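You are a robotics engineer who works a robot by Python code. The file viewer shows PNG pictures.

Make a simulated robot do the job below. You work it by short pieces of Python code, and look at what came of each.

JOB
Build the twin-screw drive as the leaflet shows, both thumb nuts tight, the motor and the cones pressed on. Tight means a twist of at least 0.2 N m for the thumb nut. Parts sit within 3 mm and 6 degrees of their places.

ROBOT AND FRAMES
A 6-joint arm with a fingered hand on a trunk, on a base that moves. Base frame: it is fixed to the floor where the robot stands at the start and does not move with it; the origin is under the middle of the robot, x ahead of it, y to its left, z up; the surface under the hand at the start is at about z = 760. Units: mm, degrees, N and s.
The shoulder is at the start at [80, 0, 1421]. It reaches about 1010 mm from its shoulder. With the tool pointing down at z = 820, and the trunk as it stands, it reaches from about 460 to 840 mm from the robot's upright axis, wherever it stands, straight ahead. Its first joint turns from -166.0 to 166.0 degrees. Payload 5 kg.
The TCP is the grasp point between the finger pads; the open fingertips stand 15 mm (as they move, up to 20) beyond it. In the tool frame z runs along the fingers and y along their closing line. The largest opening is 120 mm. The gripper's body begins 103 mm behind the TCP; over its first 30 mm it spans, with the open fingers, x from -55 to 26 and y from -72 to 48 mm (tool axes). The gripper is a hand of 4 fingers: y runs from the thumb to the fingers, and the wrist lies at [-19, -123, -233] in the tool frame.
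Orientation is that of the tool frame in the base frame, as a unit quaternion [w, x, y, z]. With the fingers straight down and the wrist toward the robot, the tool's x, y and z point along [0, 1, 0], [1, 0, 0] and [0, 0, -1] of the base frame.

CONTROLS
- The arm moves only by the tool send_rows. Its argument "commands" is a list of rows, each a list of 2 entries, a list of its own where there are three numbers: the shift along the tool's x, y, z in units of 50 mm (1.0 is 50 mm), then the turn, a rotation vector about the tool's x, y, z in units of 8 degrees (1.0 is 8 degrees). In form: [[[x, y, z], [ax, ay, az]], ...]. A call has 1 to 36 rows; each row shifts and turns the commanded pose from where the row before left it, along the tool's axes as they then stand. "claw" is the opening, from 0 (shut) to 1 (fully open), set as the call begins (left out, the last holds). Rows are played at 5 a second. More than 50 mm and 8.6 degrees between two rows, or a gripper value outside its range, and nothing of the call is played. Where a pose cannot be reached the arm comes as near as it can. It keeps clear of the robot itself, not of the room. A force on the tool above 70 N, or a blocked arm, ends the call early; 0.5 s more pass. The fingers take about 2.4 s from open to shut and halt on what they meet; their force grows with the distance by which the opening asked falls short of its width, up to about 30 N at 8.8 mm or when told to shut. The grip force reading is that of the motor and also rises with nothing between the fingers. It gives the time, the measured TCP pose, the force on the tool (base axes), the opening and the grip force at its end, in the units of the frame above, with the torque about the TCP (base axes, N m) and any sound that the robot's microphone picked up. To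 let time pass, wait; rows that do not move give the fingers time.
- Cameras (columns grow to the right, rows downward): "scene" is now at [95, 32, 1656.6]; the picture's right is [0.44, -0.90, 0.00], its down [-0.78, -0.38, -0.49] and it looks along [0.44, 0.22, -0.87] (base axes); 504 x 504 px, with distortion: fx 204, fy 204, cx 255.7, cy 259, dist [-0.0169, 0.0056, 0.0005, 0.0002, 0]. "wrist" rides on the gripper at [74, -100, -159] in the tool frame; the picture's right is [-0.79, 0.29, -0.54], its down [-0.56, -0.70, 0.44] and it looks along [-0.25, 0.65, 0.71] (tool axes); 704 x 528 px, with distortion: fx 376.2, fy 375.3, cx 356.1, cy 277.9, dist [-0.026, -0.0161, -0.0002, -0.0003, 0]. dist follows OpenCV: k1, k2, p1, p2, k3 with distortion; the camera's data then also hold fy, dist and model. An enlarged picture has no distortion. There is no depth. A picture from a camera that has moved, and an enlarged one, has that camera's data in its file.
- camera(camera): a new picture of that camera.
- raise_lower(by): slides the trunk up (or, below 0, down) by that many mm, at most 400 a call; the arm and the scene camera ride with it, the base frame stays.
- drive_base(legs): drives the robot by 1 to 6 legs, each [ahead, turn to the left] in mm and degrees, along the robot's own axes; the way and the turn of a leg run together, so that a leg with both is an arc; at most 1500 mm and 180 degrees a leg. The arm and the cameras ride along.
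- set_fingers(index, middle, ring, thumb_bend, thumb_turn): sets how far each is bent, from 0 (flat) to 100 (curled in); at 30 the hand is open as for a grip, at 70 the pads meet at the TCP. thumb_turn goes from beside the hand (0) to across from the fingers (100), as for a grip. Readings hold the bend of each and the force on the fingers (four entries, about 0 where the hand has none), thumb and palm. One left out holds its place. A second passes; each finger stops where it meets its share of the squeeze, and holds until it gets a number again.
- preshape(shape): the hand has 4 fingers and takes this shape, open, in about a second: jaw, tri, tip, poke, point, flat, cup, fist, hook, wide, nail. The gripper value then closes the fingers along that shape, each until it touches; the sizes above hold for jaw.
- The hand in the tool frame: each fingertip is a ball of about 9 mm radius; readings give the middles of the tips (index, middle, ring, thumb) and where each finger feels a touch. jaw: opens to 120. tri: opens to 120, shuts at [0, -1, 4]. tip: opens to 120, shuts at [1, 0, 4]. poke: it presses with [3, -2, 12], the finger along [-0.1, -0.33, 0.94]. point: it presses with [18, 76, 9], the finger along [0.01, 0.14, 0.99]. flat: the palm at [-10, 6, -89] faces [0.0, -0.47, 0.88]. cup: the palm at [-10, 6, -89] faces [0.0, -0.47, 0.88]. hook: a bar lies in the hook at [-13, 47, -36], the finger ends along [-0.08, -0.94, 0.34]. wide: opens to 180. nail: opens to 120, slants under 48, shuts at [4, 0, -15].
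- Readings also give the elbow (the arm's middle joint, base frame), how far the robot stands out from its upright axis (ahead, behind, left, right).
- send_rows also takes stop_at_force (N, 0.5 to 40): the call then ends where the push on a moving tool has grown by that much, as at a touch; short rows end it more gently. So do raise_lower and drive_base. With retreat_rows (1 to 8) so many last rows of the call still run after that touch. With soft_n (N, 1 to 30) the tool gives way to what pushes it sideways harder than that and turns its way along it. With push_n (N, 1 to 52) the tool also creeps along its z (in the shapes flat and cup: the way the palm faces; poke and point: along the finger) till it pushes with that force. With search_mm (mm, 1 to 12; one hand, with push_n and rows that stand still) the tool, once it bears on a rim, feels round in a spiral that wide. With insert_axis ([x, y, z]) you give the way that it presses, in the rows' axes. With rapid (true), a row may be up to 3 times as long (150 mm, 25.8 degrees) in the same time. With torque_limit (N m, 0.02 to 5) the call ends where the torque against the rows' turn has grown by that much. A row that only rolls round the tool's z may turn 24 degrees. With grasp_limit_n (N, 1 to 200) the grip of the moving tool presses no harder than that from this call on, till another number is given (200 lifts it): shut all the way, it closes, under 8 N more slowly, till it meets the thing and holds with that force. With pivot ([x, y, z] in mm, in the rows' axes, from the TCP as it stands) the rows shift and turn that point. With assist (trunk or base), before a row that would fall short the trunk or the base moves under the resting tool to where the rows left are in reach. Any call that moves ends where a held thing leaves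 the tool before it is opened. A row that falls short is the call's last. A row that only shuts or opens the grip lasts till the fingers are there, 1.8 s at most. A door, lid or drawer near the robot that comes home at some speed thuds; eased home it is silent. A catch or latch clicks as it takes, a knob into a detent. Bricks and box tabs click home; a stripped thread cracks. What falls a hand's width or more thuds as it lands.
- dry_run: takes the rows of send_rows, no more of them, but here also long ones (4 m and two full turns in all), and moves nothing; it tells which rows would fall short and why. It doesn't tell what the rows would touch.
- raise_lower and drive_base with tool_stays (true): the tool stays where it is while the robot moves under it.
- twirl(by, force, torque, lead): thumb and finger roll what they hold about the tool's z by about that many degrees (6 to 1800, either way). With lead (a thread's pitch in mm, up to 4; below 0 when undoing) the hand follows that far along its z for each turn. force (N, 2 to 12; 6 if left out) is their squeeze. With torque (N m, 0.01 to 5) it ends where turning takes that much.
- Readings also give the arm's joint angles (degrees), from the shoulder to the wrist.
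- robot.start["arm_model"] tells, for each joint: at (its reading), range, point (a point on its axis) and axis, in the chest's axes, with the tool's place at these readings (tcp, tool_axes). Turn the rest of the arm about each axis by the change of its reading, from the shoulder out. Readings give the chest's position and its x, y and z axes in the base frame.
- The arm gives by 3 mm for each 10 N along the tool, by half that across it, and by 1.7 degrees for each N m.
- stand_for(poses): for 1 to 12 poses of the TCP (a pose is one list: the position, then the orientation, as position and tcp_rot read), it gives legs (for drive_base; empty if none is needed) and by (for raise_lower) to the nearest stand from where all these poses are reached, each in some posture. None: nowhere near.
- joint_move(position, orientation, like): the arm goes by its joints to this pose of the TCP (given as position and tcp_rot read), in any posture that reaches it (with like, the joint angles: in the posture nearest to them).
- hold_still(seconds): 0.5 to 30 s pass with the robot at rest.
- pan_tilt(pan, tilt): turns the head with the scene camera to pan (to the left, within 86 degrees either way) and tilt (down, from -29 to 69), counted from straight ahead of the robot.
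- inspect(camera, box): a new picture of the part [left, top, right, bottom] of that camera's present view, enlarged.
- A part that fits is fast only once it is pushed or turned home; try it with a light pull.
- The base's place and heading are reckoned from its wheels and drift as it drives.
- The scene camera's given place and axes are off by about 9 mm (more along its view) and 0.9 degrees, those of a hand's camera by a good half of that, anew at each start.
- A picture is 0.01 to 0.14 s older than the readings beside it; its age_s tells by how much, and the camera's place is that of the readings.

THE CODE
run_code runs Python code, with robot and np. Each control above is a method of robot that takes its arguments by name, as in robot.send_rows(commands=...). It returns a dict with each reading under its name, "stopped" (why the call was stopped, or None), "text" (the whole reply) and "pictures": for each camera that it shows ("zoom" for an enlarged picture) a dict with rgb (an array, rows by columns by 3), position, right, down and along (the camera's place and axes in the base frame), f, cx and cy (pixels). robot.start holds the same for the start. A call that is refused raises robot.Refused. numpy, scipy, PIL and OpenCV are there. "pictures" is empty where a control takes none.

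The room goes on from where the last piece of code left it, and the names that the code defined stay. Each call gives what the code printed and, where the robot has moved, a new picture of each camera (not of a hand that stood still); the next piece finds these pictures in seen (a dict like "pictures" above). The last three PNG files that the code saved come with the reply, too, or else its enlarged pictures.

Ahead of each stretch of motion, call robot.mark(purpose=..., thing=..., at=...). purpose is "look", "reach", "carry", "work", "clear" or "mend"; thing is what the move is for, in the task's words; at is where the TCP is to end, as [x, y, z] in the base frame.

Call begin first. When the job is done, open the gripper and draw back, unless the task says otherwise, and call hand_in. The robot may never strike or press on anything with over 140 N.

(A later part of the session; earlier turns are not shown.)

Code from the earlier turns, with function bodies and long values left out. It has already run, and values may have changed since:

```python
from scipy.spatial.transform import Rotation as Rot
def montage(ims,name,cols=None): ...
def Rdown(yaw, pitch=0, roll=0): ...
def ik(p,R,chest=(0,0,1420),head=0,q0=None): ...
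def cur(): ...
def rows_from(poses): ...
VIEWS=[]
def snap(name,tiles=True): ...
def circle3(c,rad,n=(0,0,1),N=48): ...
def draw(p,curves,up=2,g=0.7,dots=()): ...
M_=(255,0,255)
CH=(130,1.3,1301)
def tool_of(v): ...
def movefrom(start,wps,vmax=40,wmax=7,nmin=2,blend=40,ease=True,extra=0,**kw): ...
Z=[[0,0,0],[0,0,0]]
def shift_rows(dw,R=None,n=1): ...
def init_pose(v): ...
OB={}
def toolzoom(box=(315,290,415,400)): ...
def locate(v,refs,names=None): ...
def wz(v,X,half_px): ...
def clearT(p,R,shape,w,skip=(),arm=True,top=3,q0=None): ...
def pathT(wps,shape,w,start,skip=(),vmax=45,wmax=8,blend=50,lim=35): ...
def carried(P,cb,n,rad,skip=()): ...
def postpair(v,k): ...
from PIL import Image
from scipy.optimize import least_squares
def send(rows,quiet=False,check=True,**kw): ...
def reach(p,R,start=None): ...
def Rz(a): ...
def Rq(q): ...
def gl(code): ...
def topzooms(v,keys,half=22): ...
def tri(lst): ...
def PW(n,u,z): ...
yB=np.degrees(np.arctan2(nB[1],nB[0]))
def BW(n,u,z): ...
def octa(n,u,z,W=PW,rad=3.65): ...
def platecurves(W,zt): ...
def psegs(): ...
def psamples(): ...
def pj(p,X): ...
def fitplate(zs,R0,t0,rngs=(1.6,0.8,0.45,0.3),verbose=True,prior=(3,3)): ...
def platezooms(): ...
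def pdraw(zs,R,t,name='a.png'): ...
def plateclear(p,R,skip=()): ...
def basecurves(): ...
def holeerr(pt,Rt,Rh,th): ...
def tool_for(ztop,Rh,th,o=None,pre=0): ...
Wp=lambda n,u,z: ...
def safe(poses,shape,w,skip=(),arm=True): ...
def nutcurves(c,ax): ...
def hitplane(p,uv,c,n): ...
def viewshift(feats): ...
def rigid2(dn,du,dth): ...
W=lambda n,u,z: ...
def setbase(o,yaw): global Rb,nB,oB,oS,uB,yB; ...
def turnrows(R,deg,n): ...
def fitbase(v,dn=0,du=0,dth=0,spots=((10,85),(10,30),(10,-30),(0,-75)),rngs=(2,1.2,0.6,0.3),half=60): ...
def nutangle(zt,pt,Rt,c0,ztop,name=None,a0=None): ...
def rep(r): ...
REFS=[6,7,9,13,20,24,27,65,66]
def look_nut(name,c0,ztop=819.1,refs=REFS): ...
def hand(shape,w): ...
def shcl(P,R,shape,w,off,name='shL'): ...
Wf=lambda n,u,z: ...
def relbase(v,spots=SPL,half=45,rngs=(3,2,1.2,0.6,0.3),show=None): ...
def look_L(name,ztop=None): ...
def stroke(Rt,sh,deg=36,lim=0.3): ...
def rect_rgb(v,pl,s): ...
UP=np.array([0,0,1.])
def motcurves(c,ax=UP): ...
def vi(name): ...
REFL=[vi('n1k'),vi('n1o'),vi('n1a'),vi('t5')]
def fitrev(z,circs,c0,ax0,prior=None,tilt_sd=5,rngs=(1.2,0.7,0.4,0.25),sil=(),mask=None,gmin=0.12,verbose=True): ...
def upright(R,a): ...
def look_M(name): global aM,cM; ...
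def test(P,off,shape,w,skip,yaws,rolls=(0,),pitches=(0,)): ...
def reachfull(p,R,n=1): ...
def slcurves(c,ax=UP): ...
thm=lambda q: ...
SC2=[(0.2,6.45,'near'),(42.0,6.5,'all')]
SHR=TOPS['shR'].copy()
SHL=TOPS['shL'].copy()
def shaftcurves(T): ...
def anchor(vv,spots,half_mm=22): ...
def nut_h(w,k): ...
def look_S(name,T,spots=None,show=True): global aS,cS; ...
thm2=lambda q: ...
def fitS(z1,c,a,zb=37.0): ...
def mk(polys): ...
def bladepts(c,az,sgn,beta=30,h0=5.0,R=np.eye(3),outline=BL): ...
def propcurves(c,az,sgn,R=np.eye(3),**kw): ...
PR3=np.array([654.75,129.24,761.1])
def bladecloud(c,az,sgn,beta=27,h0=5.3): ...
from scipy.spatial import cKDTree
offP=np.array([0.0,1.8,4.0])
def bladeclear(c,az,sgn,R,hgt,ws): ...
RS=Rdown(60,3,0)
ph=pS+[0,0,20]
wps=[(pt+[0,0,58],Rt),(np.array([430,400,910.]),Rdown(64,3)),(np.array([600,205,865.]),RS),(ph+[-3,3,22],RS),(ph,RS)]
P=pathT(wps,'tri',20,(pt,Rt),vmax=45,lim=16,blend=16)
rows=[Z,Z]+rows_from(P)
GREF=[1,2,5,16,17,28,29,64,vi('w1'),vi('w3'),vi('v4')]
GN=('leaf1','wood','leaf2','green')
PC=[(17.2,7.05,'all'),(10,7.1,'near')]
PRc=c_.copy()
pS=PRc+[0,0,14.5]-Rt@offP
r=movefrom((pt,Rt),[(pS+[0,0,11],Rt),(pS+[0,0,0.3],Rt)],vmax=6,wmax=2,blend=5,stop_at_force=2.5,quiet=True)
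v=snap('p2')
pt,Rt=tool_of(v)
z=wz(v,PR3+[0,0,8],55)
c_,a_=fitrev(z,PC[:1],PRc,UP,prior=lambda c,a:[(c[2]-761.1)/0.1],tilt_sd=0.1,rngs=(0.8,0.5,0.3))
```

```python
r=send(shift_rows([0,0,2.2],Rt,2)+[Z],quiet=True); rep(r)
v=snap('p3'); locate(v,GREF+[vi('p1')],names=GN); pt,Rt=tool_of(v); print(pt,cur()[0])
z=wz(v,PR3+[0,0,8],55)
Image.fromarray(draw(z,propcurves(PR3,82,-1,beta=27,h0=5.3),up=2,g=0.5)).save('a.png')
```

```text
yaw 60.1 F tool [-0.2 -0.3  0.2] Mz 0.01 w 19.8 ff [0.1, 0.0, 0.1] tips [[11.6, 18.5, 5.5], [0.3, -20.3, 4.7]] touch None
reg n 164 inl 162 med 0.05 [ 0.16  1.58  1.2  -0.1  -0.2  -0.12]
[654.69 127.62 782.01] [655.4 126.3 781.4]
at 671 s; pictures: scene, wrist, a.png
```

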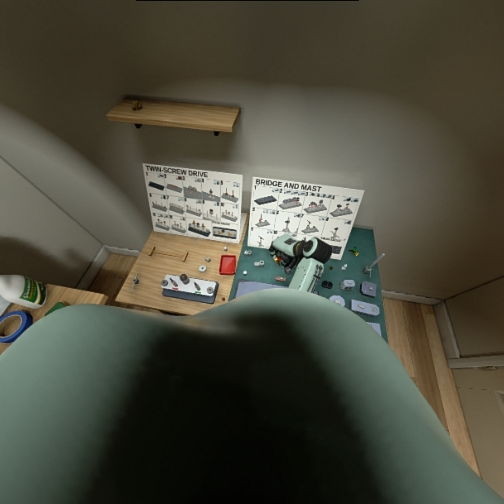

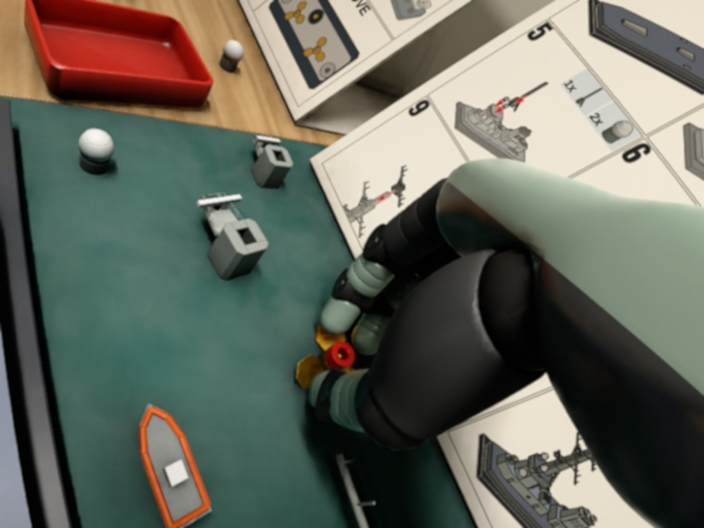

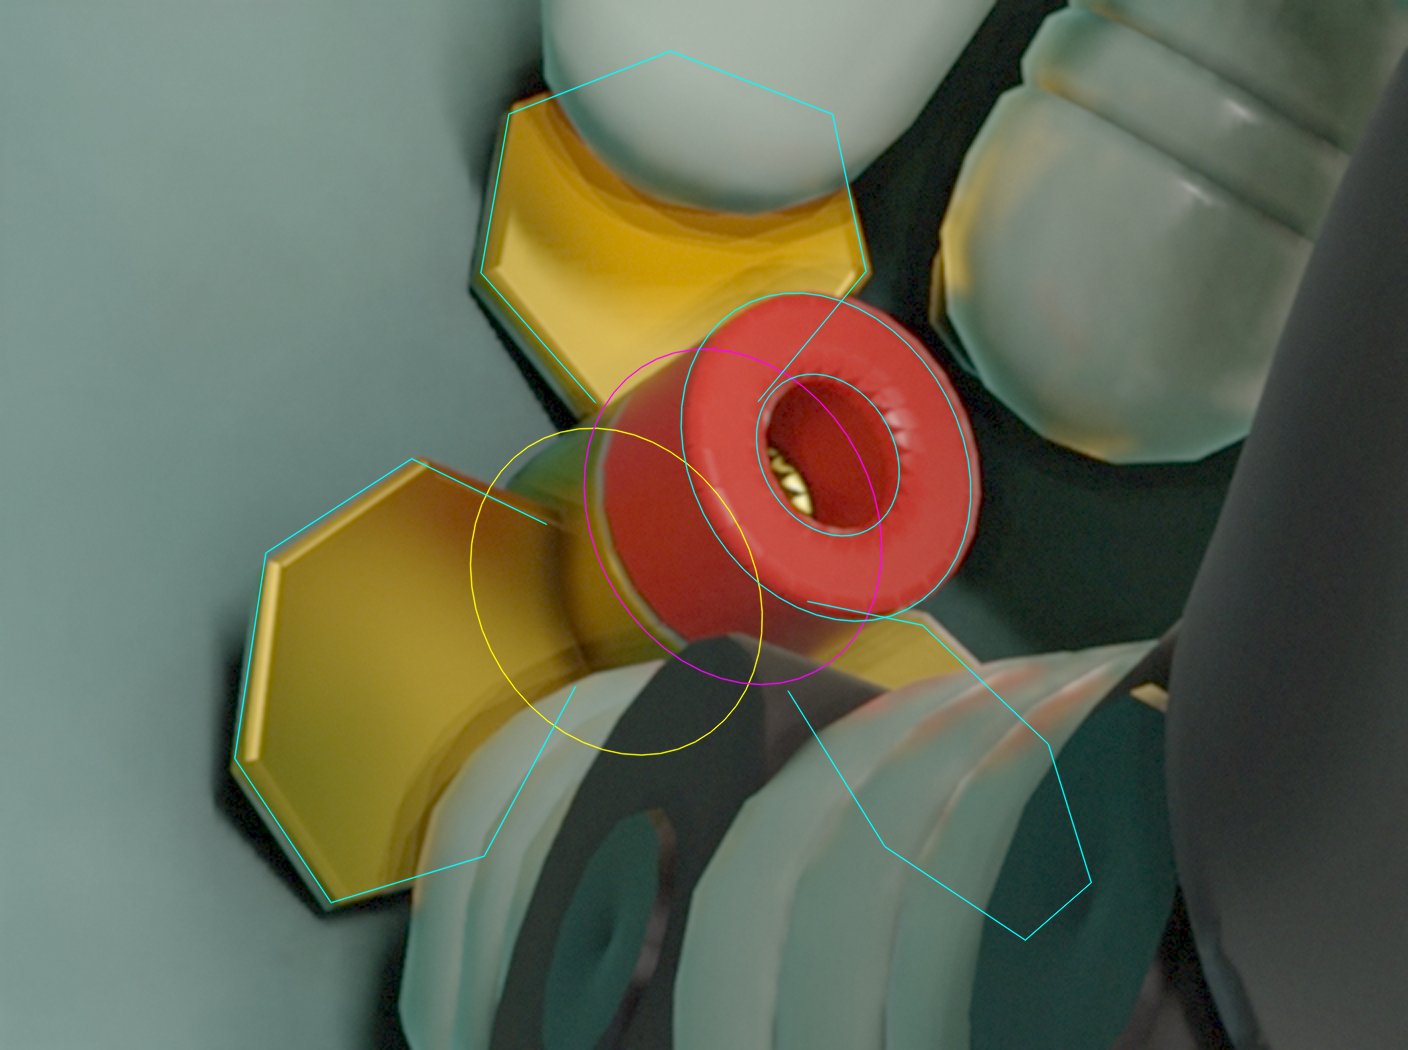

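```python
c_,a_=fitrev(z,PC[:1],PR3+[0.3,0,0],UP,prior=lambda c,a:[(c[2]-761.1)/0.1],tilt_sd=0.1,rngs=(0.8,0.5,0.3))
cT=Rt.T@(c_+[0,0,16.5]-pt); print('axis in tool',cT)
sh=np.array([cT[0]-0.0,cT[1]-1.6,0.35]); print(sh)
r=send([[list(map(float,sh/50)),[0,0,0]]]+[Z]*5,claw=0,grasp_limit_n=5,quiet=True); rep(r); print(r['fingertips'])
z1=toolzoom((280,305,390,405)); ax=Rt.T@UP; cP=Rt.T@(c_-pt)-sh; RPr=Rt.T@Rz(82)
Image.fromarray(draw(z1,propcurves(cP,0,-1,R=RPr,beta=27,h0=5.3),up=2,g=0.5)).save('a.png')
```

```text
rev [655.54 129.56 761.1 ] axis [-0.  0.  1.] {0: (58, 0.02)}
axis in tool [0.21 1.89 4.51]
[0.21 0.29 0.35]
  yaw 60.1 F tool [-0.  -0.1 -0.1] Mz 0.04 w 5.2 ff [2.8, 1.6, 3.1] tips [[10.6, 12.4, 5.2], [-0.1, -12.1, 2.9]] touch [[5.2, 8.3, 3.8], [-4.9, 7.8, 4.2], None, [-0.9, -3.9, 4.2]]
[[10.6, 12.4, 5.2], [-12.1, 10.5, 5.1], [-33.0, -7.1, -73.1], [-0.1, -12.1, 2.9]]
at 673 s; pictures: scene, wrist, a.png
```

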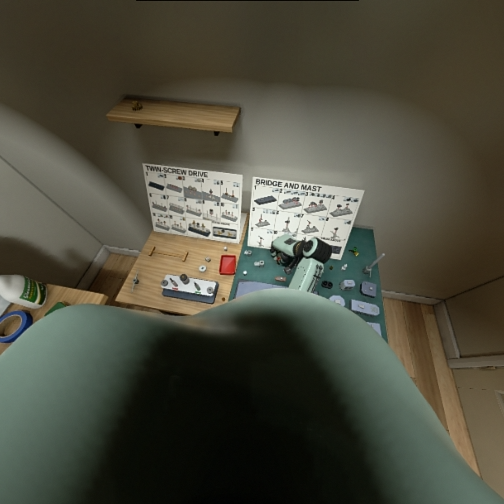

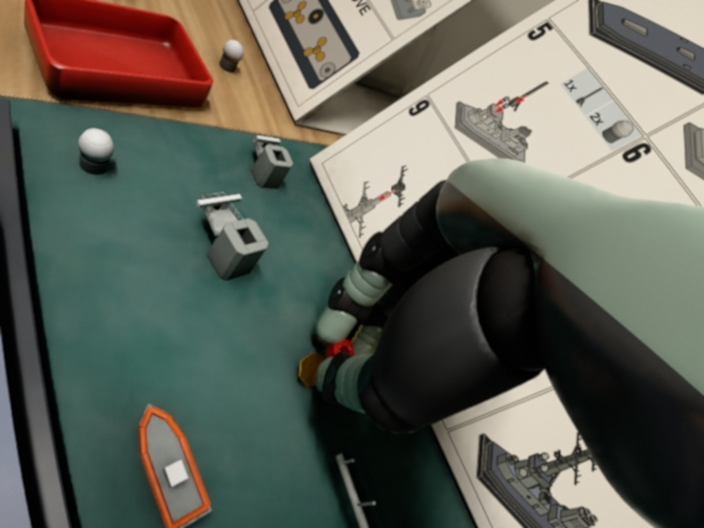

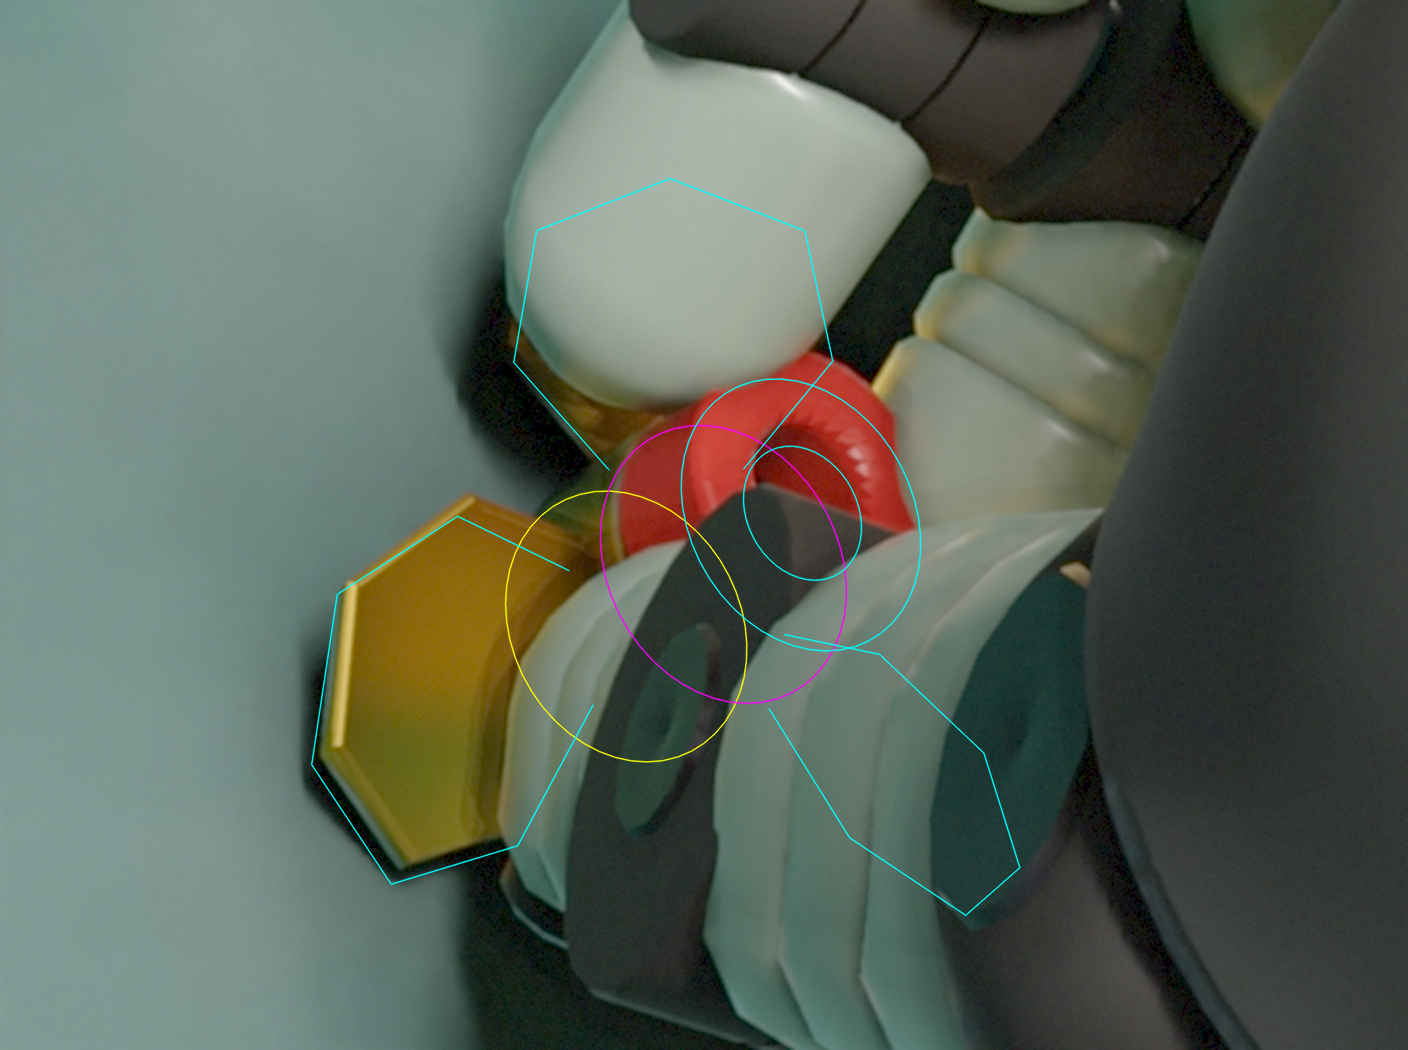

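```python
robot.mark(purpose='carry',thing='red propeller',at=[350,433,870])
r=send([Z]+shift_rows([0,0,4],Rt,1)+shift_rows([-2,2,26],Rt,2),quiet=True); rep(r); print(r['fingertips'])
z1=toolzoom((285,320,375,395))
Image.fromarray(draw(z1,propcurves(cP+[0,1.4,0],0,-1,R=RPr,beta=27,h0=5.3),up=2,g=0.5)).save('a.png')
```

```text
yaw 60.1 F tool [ 0.  -0.6  0.9] Mz -0.01 w 5.2 ff [2.7, 1.8, 3.1] tips [[10.6, 12.4, 5.2], [-0.1, -12.1, 2.9]] touch [[5.2, 8.0, 4.3], [-5.5, 7.9, 3.6], None, [-0.2, -3.6, 4.5]]
[[10.6, 12.4, 5.2], [-12.1, 10.5, 5.1], [-33.0, -7.1, -73.1], [-0.1, -12.1, 2.9]]
at 675 s; pictures: scene, wrist, a.png
```

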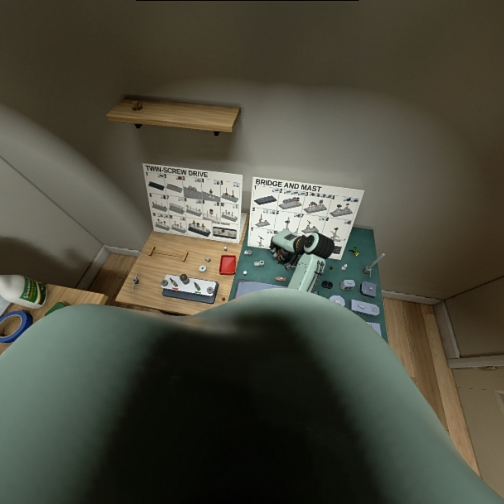

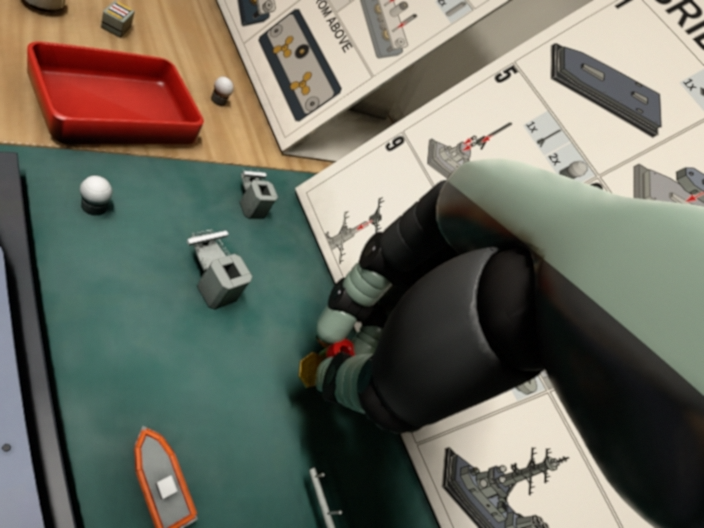

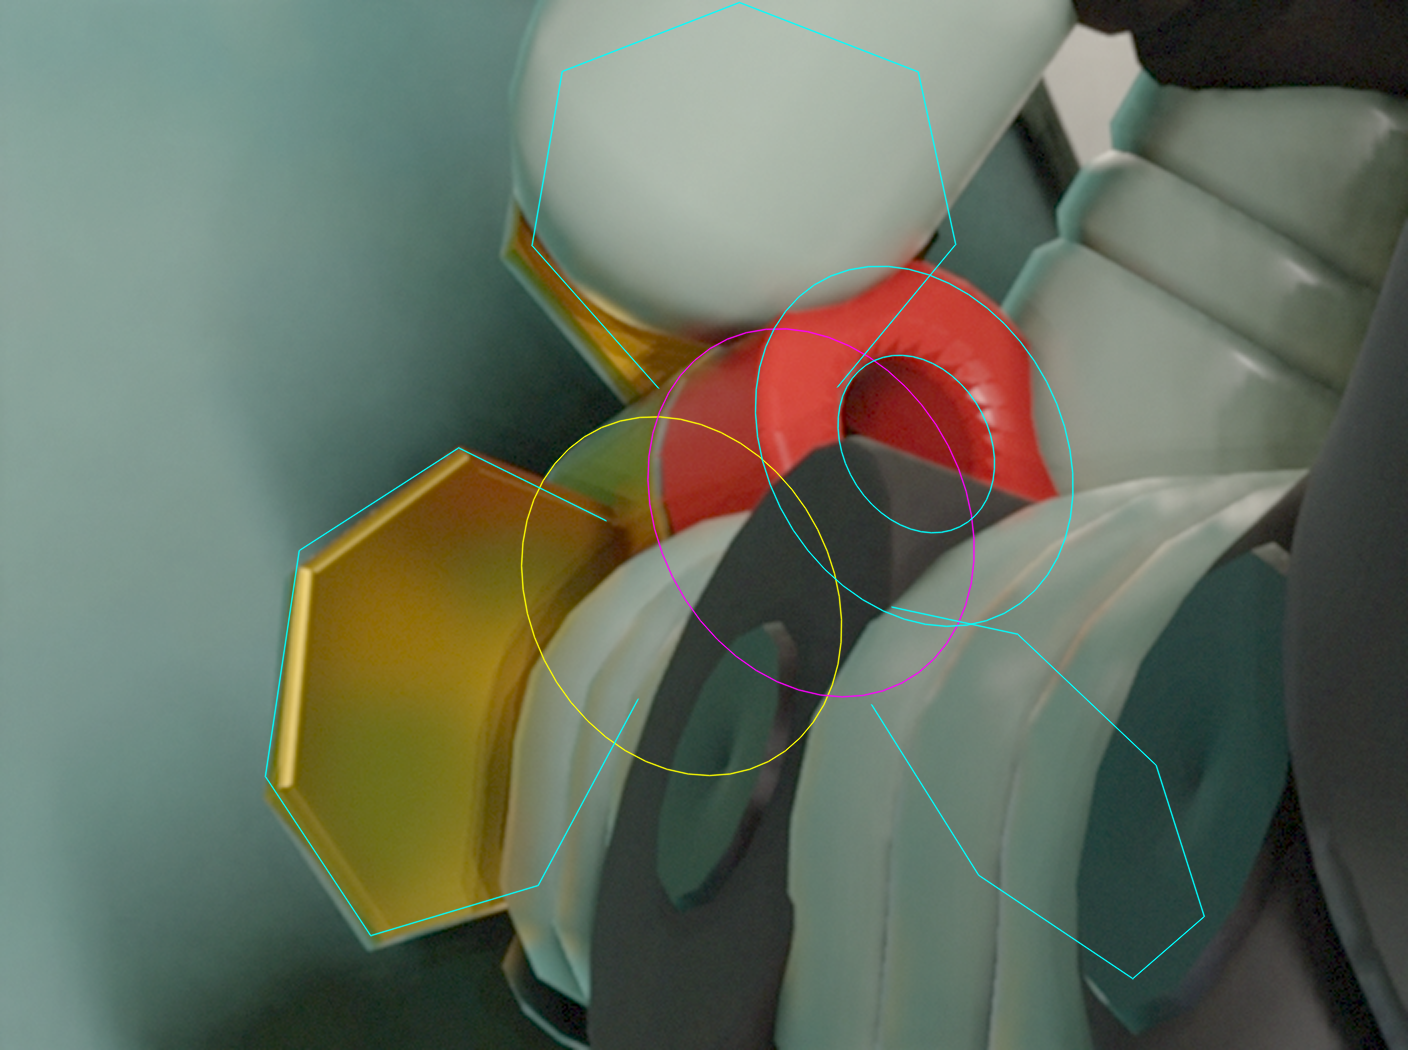

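```python
v3=VIEWS[vi('p3')]
def on_blade(zz,uv2,c,az,sgn,dh=0):
    q=((uv2[0]+.5)/2-.5,(uv2[1]+.5)/2-.5); a=np.radians(az); et=np.array([-np.sin(a),np.cos(a),0]); n=UP-sgn*np.tan(np.radians(27))*et; n/=np.linalg.norm(n)
    return hitplane(zz,q,c+[0,0,5.3+dh],n)
Wp=[on_blade(z,q,c_,202,-1) for q in ((422,463),(275,566),(252,762))]+[on_blade(z,(329,905),c_,202,-1,-1),on_blade(z,(474,280),c_,82,-1,-1)]
Mp=(np.array(Wp)-c_)@Rz(82); print(Mp.round(1))
def fitprop(z1,Mp,uvs,rim,c0,R0,band=(),zsd=0.3):
    uvs=(np.array(uvs,float)+.5)/2-.5; rim=[((u+.5)/2-.5,(w+.5)/2-.5) for u,w in rim]; band=[((u+.5)/2-.5,(w+.5)/2-.5) for u,w in band]
    def f(x):
        R=Rot.from_rotvec(np.radians(x[3:])).as_matrix()@R0; c=c0+x[:3]; uv,dep=pj(z1,Mp@R.T+c); ax=R[:,2]
        o=[((uv-uvs)*dep[:,None]/z1['f']).ravel()/0.12]
        o.append([(np.linalg.norm(hitplane(z1,q,c+17.2*ax,ax)-c-17.2*ax)-7.05)/0.1 for q in rim])
        o.append([(np.linalg.norm(hitplane(z1,q,c+10*ax,ax)-c-10*ax)-7.1)/0.15 for q in band])
        return np.r_[np.concatenate(o),((c+16*ax)[2]-(c0+16*R0[:,2])[2])/zsd,x[3:]/6]
    s=least_squares(f,np.zeros(6)); R=Rot.from_rotvec(np.radians(s.x[3:])).as_matrix()@R0
    print('prop',(c0+s.x[:3]).round(2),'d rot',s.x[3:].round(1),'rms',np.sqrt(np.mean(s.fun**2)).round(2)); return c0+s.x[:3],R
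cP1,RP1=fitprop(z1,Mp,[(463,456),(305,571),(286,787),(372,946),(503,255)],[(762,400),(770,345),(770,465),(930,264),(975,289),(1010,322)],cP+[0,1.4,0],RPr)
Image.fromarray(draw(z1,propcurves(cP1,0,-1,R=RP1,beta=27,h0=5.3),up=1,g=0.5)).save('a.png')
OB.pop('propR',None); OB.pop('propRb',None)
vq=snap('p4'); locate(vq,GREF+[vi('p1')],names=GN); pt,Rt=tool_of(vq)
Rw=Rz(yB-90+120); RP=Rw@RP1.T; print('place yaw',np.degrees(np.arctan2(RP[1,1],RP[0,1])),RP[:,2])
pH=SHL+[0,0,6]-RP@cP1
wps=[(np.array([610,180,860.]),Rz(-4)@Rt),(np.array([450,400,908.]),Rz(6)@RP),(pH,RP)]
P=pathT(wps,'tri',5,(pt,Rt),vmax=38,lim=20,blend=60)
print(carried(P,cP1,RP1[:,2],24)); print(robot.dry_run(commands=rows_from(P))['text'].split('\n')[0])
pe=np.r_[SHL[:2],848.9]-RP@cP1; print(clearT(pe,RP,'tri',22,skip=('shL','slL')),ik(pH,RP,CH)[0].round(0))
```

```text
[[ -0.3  15.3   9.1]
 [ -5.5  21.5   8.3]
 [-12.4  20.6   5.1]
 [-16.3  15.    0.9]
 [ 12.7   8.1   0.2]]
prop [-0.06  2.69 20.72] d rot [ 0.9  0.5 -1.5] rms 0.58
reg n 216 inl 211 med 0.06 [ 0.65  0.42  0.98 -0.13 -0.18 -0.02]
place yaw 23.643011970545906 [ 0.06  0.02 -1.  ]
14 [359. 430. 902.] [('shL', 13.3, 15), ('slL', 39.5, 15)] q=[ -85.    8.  129.  -37. -110.   39.] err=0
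15 [347. 434. 902.] [('shL', 15.1, 15), ('slL', 39.6, 15)] q=[ -87.    9.  128.  -39. -111.   41.] err=0
rows 15 max dq 8.0
[(31.3, 'yard2'), (26.7, 'tower1'), (27.8, 'tower1'), (45.1, 'tower1'), (55.7, 'tower1'), (64.8, 'tower2'), (74.1, 'tray'), (80.2, 'tray'), (84.4, 'top'), (82.0, 'top'), (66.8, 'motor'), (45.8, 'motor'), (37.7, 'motor'), (10.8, 'shL'), (10.9, 'shL'), (21.6, 'shL')]
every row is in reach
([('motor', 12.1, 30), ('nutL', 43.2, 0), ('top', 47.2, 15)], 'q=[ -87.    6.  125.  -37. -106.   44.] err=0') [ -87.    9.    0.  128.  -39. -111.   41.]
at 675 s; pictures: scene, wrist, a.png
```

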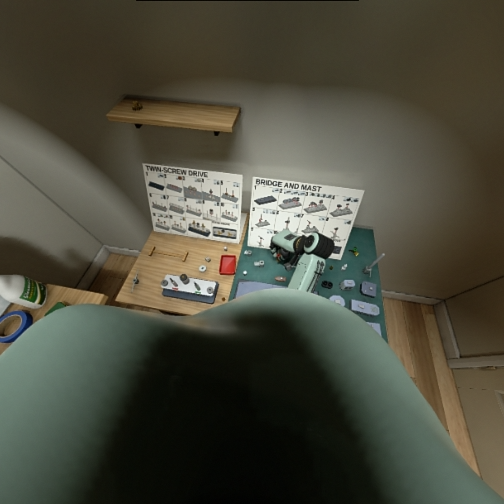

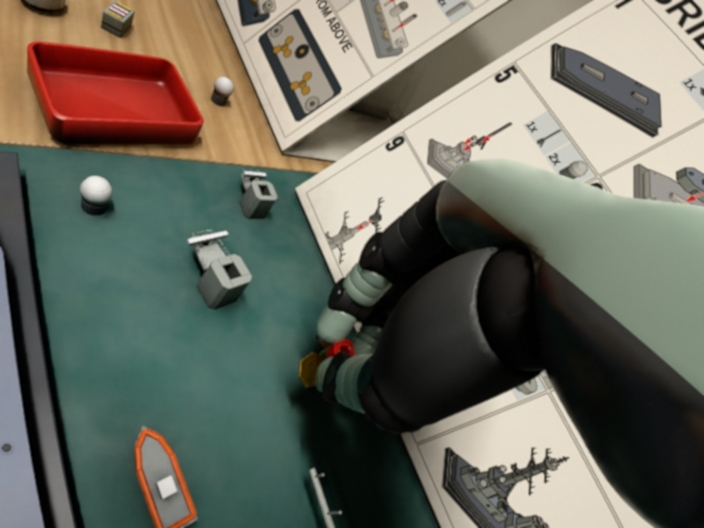

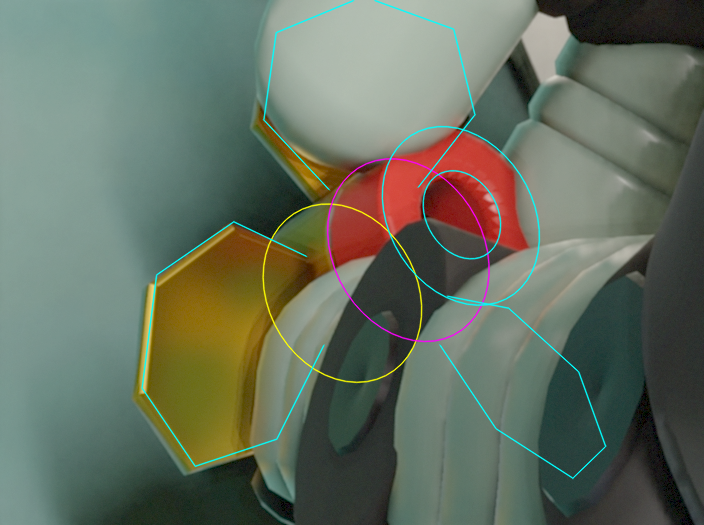

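```python
pH=SHL+[0,0,7]-RP@cP1
wps=[(np.array([610,180,860.]),Rz(-4)@Rt),(np.array([450,400,912.]),Rz(6)@RP),(pH,RP)]
r=movefrom((pt,Rt),wps,vmax=38,wmax=8,blend=60,quiet=True); rep(r)
v=snap('p5'); locate(v,REFS+REFL[:2]+[vi('m4')]); pt,Rt=tool_of(v); print(pt,pH)
pt,Rt=relbase(v,spots=((-10,92),(25,92),(-12,55),(-12,10),(-12,-35)),half=45,rngs=(2,1,0.5,0.3)); print(pt)
z1=toolzoom((275,320,375,405))
Tt=Rt.T@(SHL-pt); u_=Rt.T@UP
Image.fromarray(draw(z1,propcurves(cP1,0,-1,R=RP1,beta=27,h0=5.3)+[(circle3(Tt-2*u_,3,u_),M_),(circle3(Tt-26.3*u_,6.45,u_),M_)],up=2,g=0.5)).save('a.png')
print(pt+Rt@cP1-SHL)
```

```text
yaw 23.5 F tool [-0.6 -0.3  0.6] Mz -0.03 w 4.5 ff [3.4, 3.0, 4.1] tips [[10.6, 12.4, 5.2], [-0.6, -11.6, 3.2]] touch [[5.2, 8.5, 3.5], [-5.3, 7.4, 4.2], None, [-0.3, -4.3, 4.1]]
reg n 575 inl 552 med 0.03 [-0.2  -2.32 -0.58  0.18 -0.02  0.05]
[348.99 432.92 900.46] [347.49 433.51 902.7 ]
plate fit n 271 med 0.014 {np.str_('shR'): (4, 0.03), np.str_('b'): (109, 0.02), np.str_('shL'): (3, 0.07), np.str_('postL'): (7, 0.17), np.str_('o'): (148, 0.01)} d rot [0.02 0.41 0.  ] d t [-0.04  0.04 -0.19]
centre [364.56 391.24 806.31] yaw 16.97 tilt [-0.38  0.14]
[348.36 432.91 900.42]
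[ 1.09 -0.47  4.77]
at 678 s; pictures: scene, wrist, a.png
```

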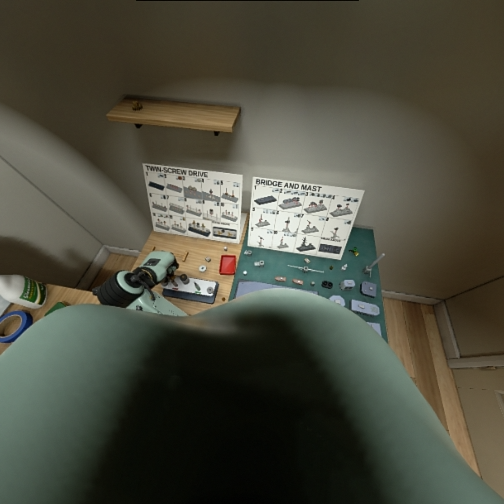

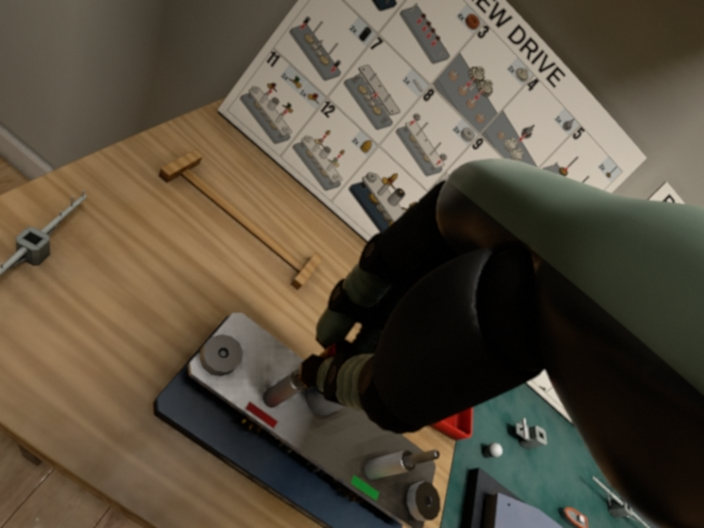

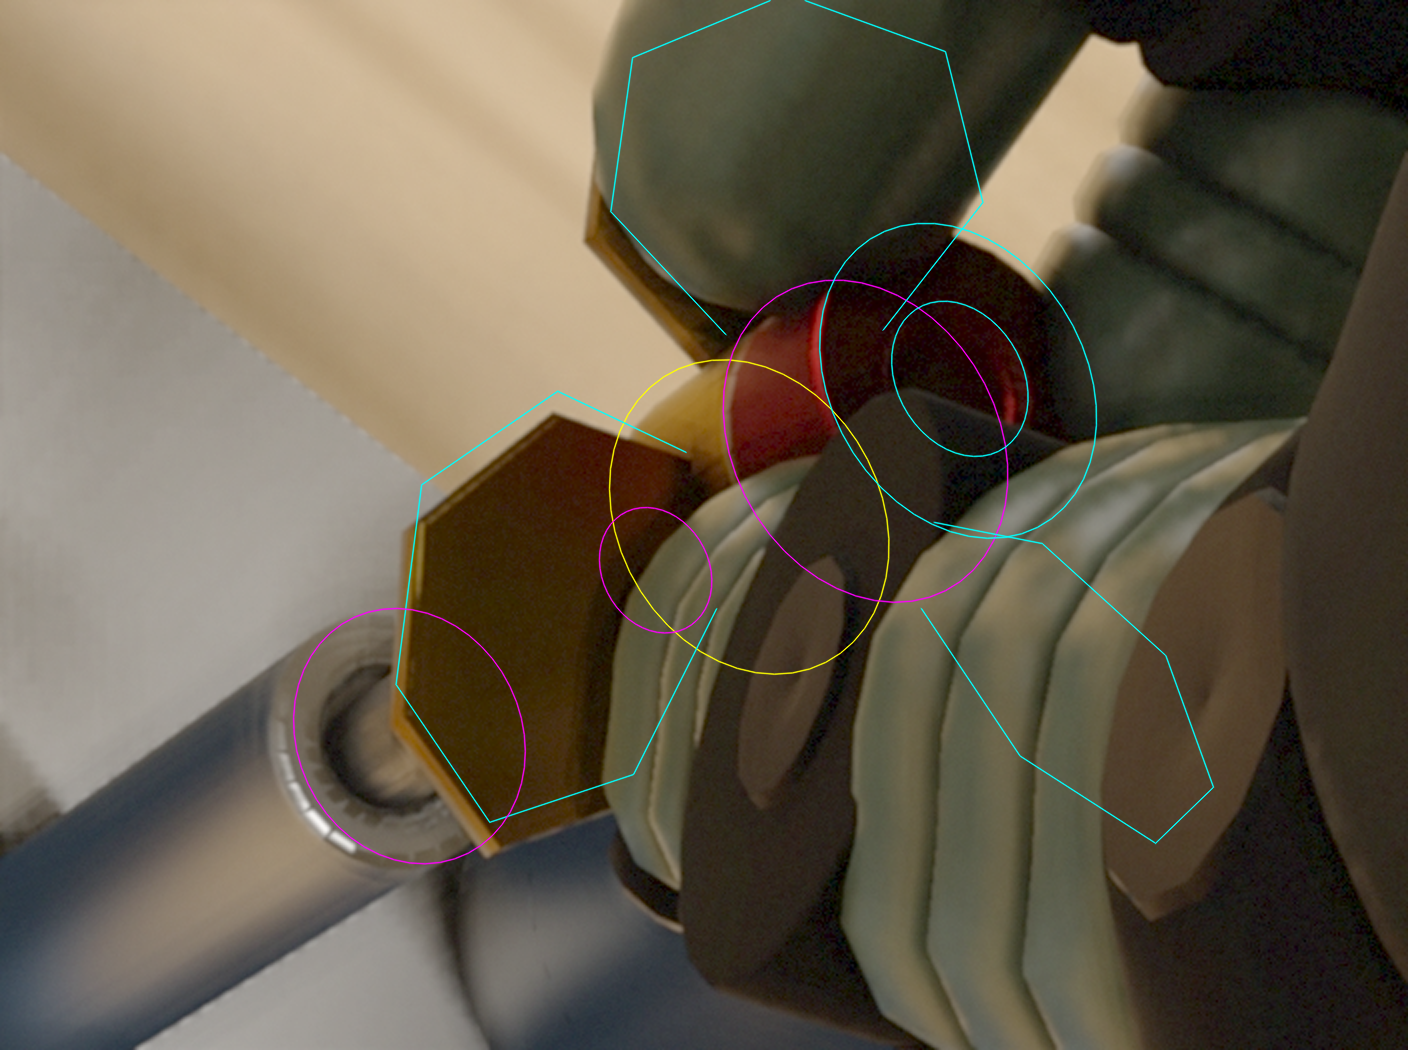

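```python
cP1,RP1=fitprop(z1,Mp,[(556,418),(418,526),(402,712),(490,856),(586,240)],[(810,350),(818,305),(820,395),(965,240),(1000,258),(1035,288)],cP1,RP1,band=[(730,400),(737,365),(736,470)])
locate(v,REFS+REFL[:2]+[vi('m4')]); pt,Rt=tool_of(v)
za=wz(v,SHR-[0,0,30],48); zb_=wz(v,SHL-[0,0,45],48)
ims=[draw(za,shaftcurves(SHR)+slcurves(np.r_[SHR[:2],806.2]),up=1,g=0.5),draw(zb_,slcurves(np.r_[SHL[:2],806.2]),up=1,g=0.5)]
montage(ims,'a.png',cols=2)
for zz,T in ((za,SHR),(zb_,SHL)):
    c_,a_=fitrev(zz,SC2,np.r_[T[:2],806.2],UP,prior=lambda c,a:[(c[2]-806.2)/0.2],tilt_sd=1,sil=[(2,38,6.45)],rngs=(0.8,0.5,0.3)); print('top',(c_+42.5*a_-T)[:2],'foot',(c_-T)[:2])
print('prop bottom - shaft',pt+Rt@cP1-SHL,'tilt',np.degrees((Rt@RP1[:,2])[:2]))
```

```text
prop [-0.61  2.44 20.9 ] d rot [ 0.8 -1.6 -1.2] rms 0.83
reg n 575 inl 552 med 0.03 [-0.2  -2.32 -0.58  0.18 -0.02  0.05]
rev [377.66 348.31 806.23] axis [ 0.01 -0.01  1.  ] {0: (30, 0.01), 1: (34, 0.07), 10: (17, 0.03), 11: (18, 0.03)}
top [0.2  0.39] foot [-0.31  0.92]
rev [350.94 435.68 806.17] axis [ 0.01 -0.01  1.  ] {0: (27, 0.01), 1: (50, 0.06), 10: (17, 0.04), 11: (17, 0.02)}
top [0.32 0.43] foot [-0.29  0.67]
prop bottom - shaft [ 1.57 -1.05  4.58] tilt [-0.21  1.46]
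at 678 s; pictures: a.png
```

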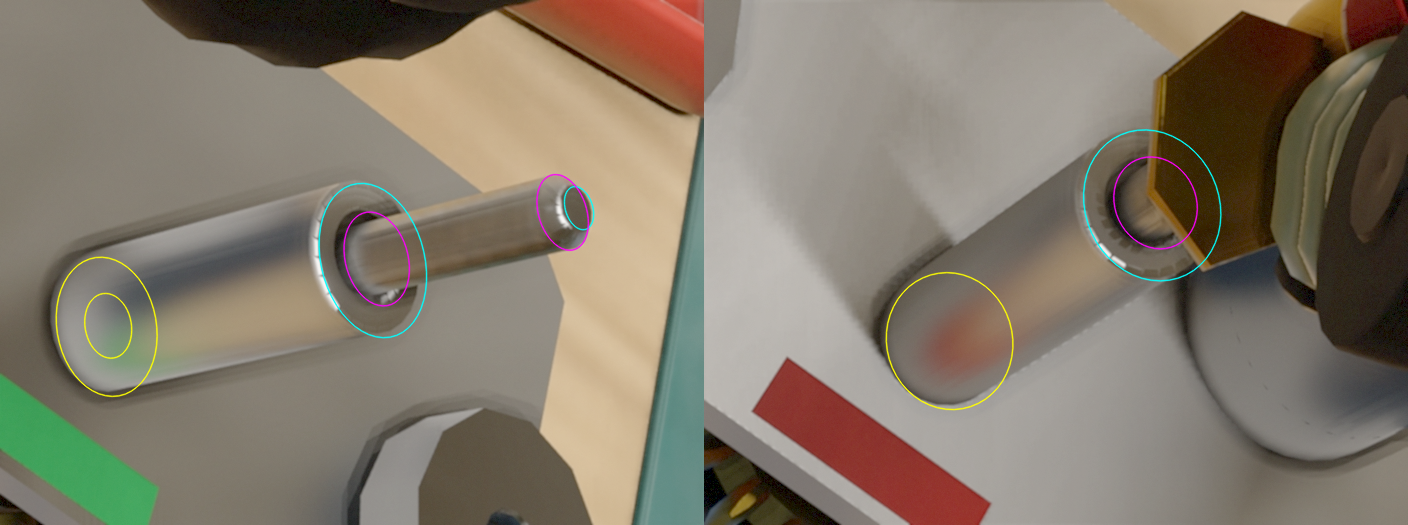

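```python
r=send(shift_rows([-1.35,1.25,-1.5],Rt,1)+[Z]+shift_rows([0,0,-5],Rt,3)+shift_rows([0,0,-7],Rt,2),stop_at_force=2.5,quiet=True); print(r['stopped']); rep(r)
v=snap('p6'); locate(v,REFS+REFL[:2]+[vi('m4')]); pt,Rt=tool_of(v); print(pt, pt+Rt@cP1-SHL)
z1=toolzoom((275,320,375,405)); Tt=Rt.T@(SHL-pt); u_=Rt.T@UP
Image.fromarray(draw(z1,propcurves(cP1,0,-1,R=RP1,beta=27,h0=5.3)+[(circle3(Tt-2*u_,3,u_),M_),(circle3(Tt-27.3*u_,6.45,u_),M_)],up=2,g=0.5)).save('a.png')
```

```text
None
  yaw 23.5 F tool [ 0.5 -0.1 -0.5] Mz 0.01 w 4.5 ff [3.5, 3.1, 4.3] tips [[10.6, 12.4, 5.2], [-0.6, -11.6, 3.2]] touch [[4.7, 8.0, 3.8], [-5.0, 6.5, 4.9], None, [0.2, -4.0, 3.9]]
reg n 533 inl 510 med 0.03 [ 0.75 -1.34 -1.37  0.13  0.04 -0.03]
[349.13 434.35 887.47] [ 1.65  0.37 -8.43]
at 680 s; pictures: scene, wrist, a.png
```

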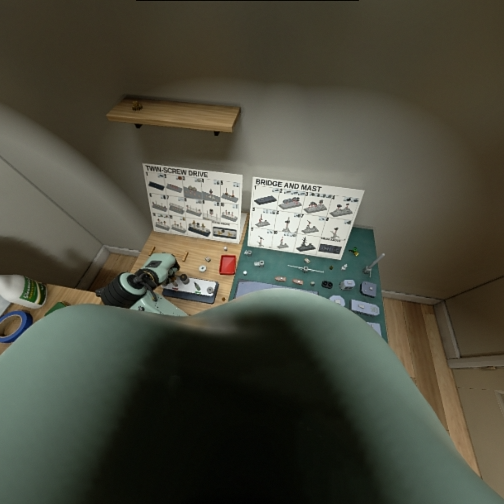

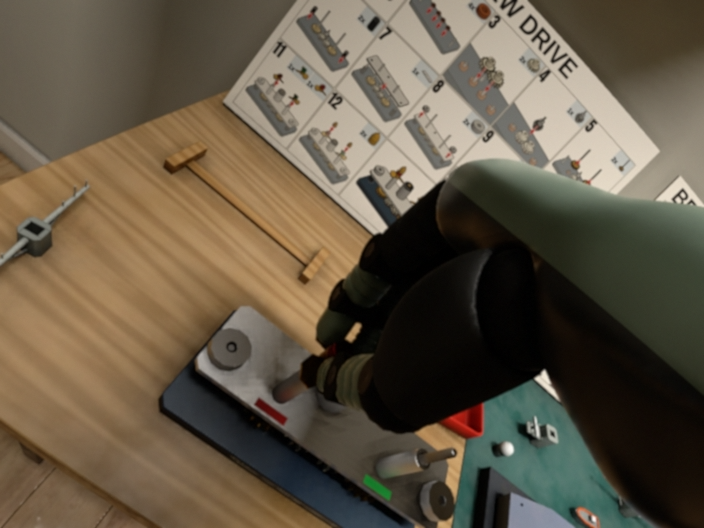

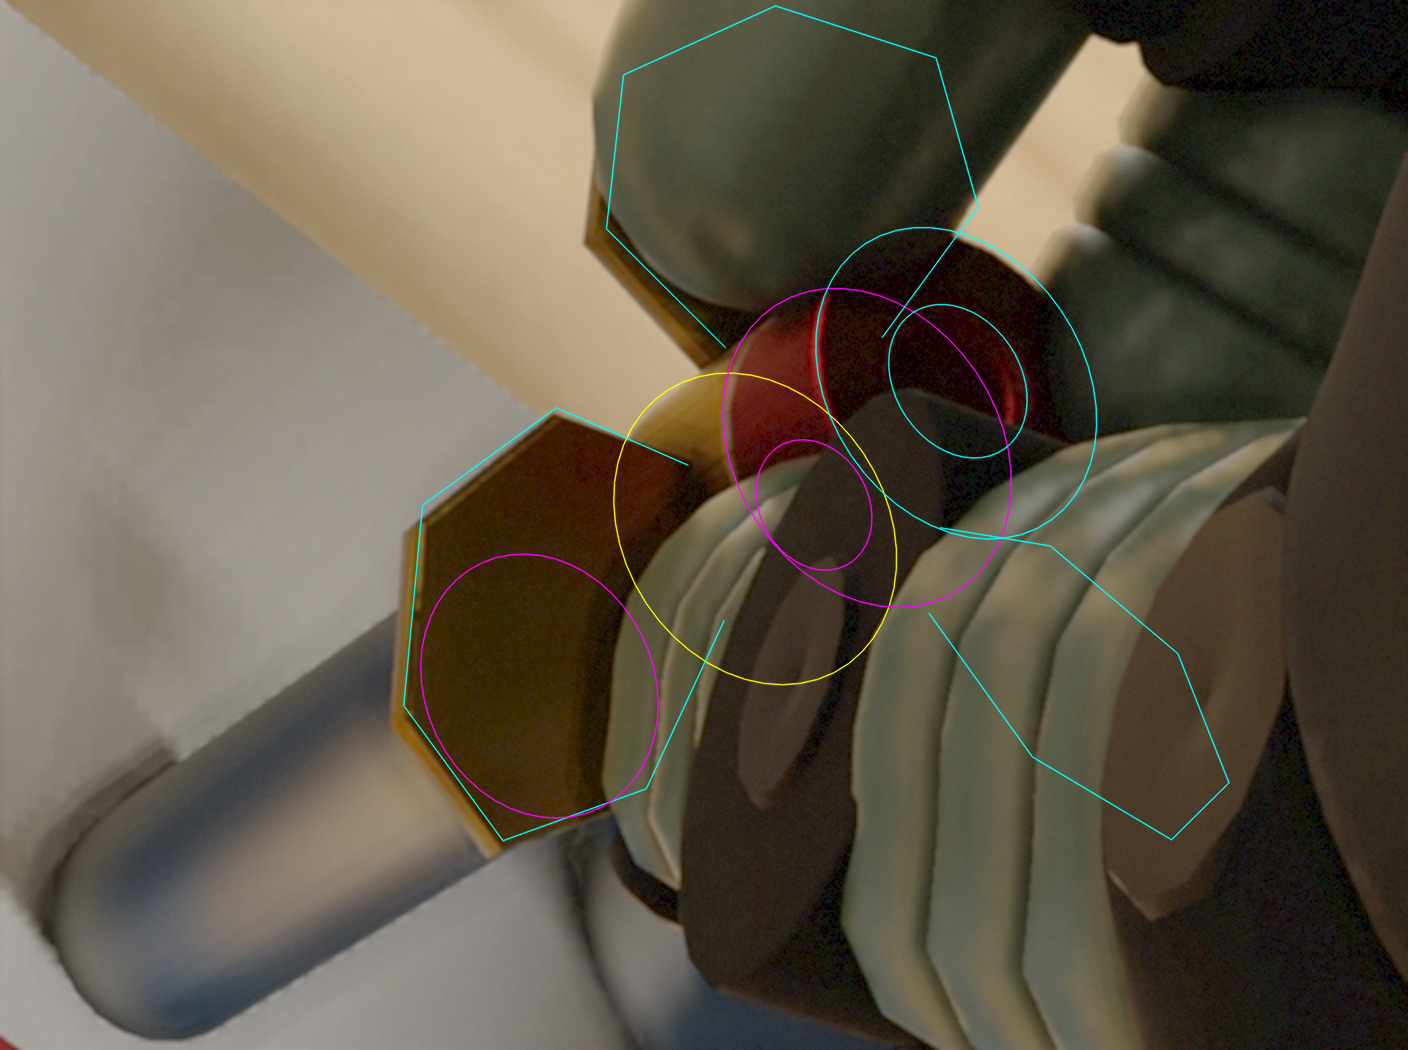

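```python
r=send(shift_rows([-0.7,-0.1,-4],Rt,2)+shift_rows([0,0,-11],Rt,3)+shift_rows([0,0,-4.8],Rt,4)+[Z],stop_at_force=2.5,quiet=True); print(r['stopped']); rep(r)
v=snap('p7'); locate(v,REFS+REFL[:2]+[vi('m4')]); pt,Rt=tool_of(v); print(pt, pt+Rt@cP1-SHL,(pt+Rt@cP1)[2])
z1=toolzoom((275,320,375,405)); Tt=Rt.T@(SHL-pt); u_=Rt.T@UP
Image.fromarray(draw(z1,propcurves(cP1,0,-1,R=RP1,beta=27,h0=5.3)+[(circle3(Tt-2*u_,3,u_),M_),(circle3(Tt-27.3*u_,6.45,u_),M_)],up=2,g=0.5)).save('a.png')
```

```text
None
  yaw 23.6 F tool [-0.1 -0.2  0.5] Mz 0.0 w 4.5 ff [3.5, 3.2, 4.2] tips [[10.6, 12.4, 5.2], [-0.6, -11.6, 3.2]] touch [[5.1, 7.7, 5.2], [-4.6, 6.9, 3.9], None, [-0.5, -4.6, 4.2]]
reg n 501 inl 480 med 0.03 [ 1.32 -1.78 -0.44  0.12 -0.1  -0.01]
[347.61 434.22 867.93] [  0.13   0.26 -27.96] 847.2413429538957
at 682 s; pictures: scene, wrist, a.png
```

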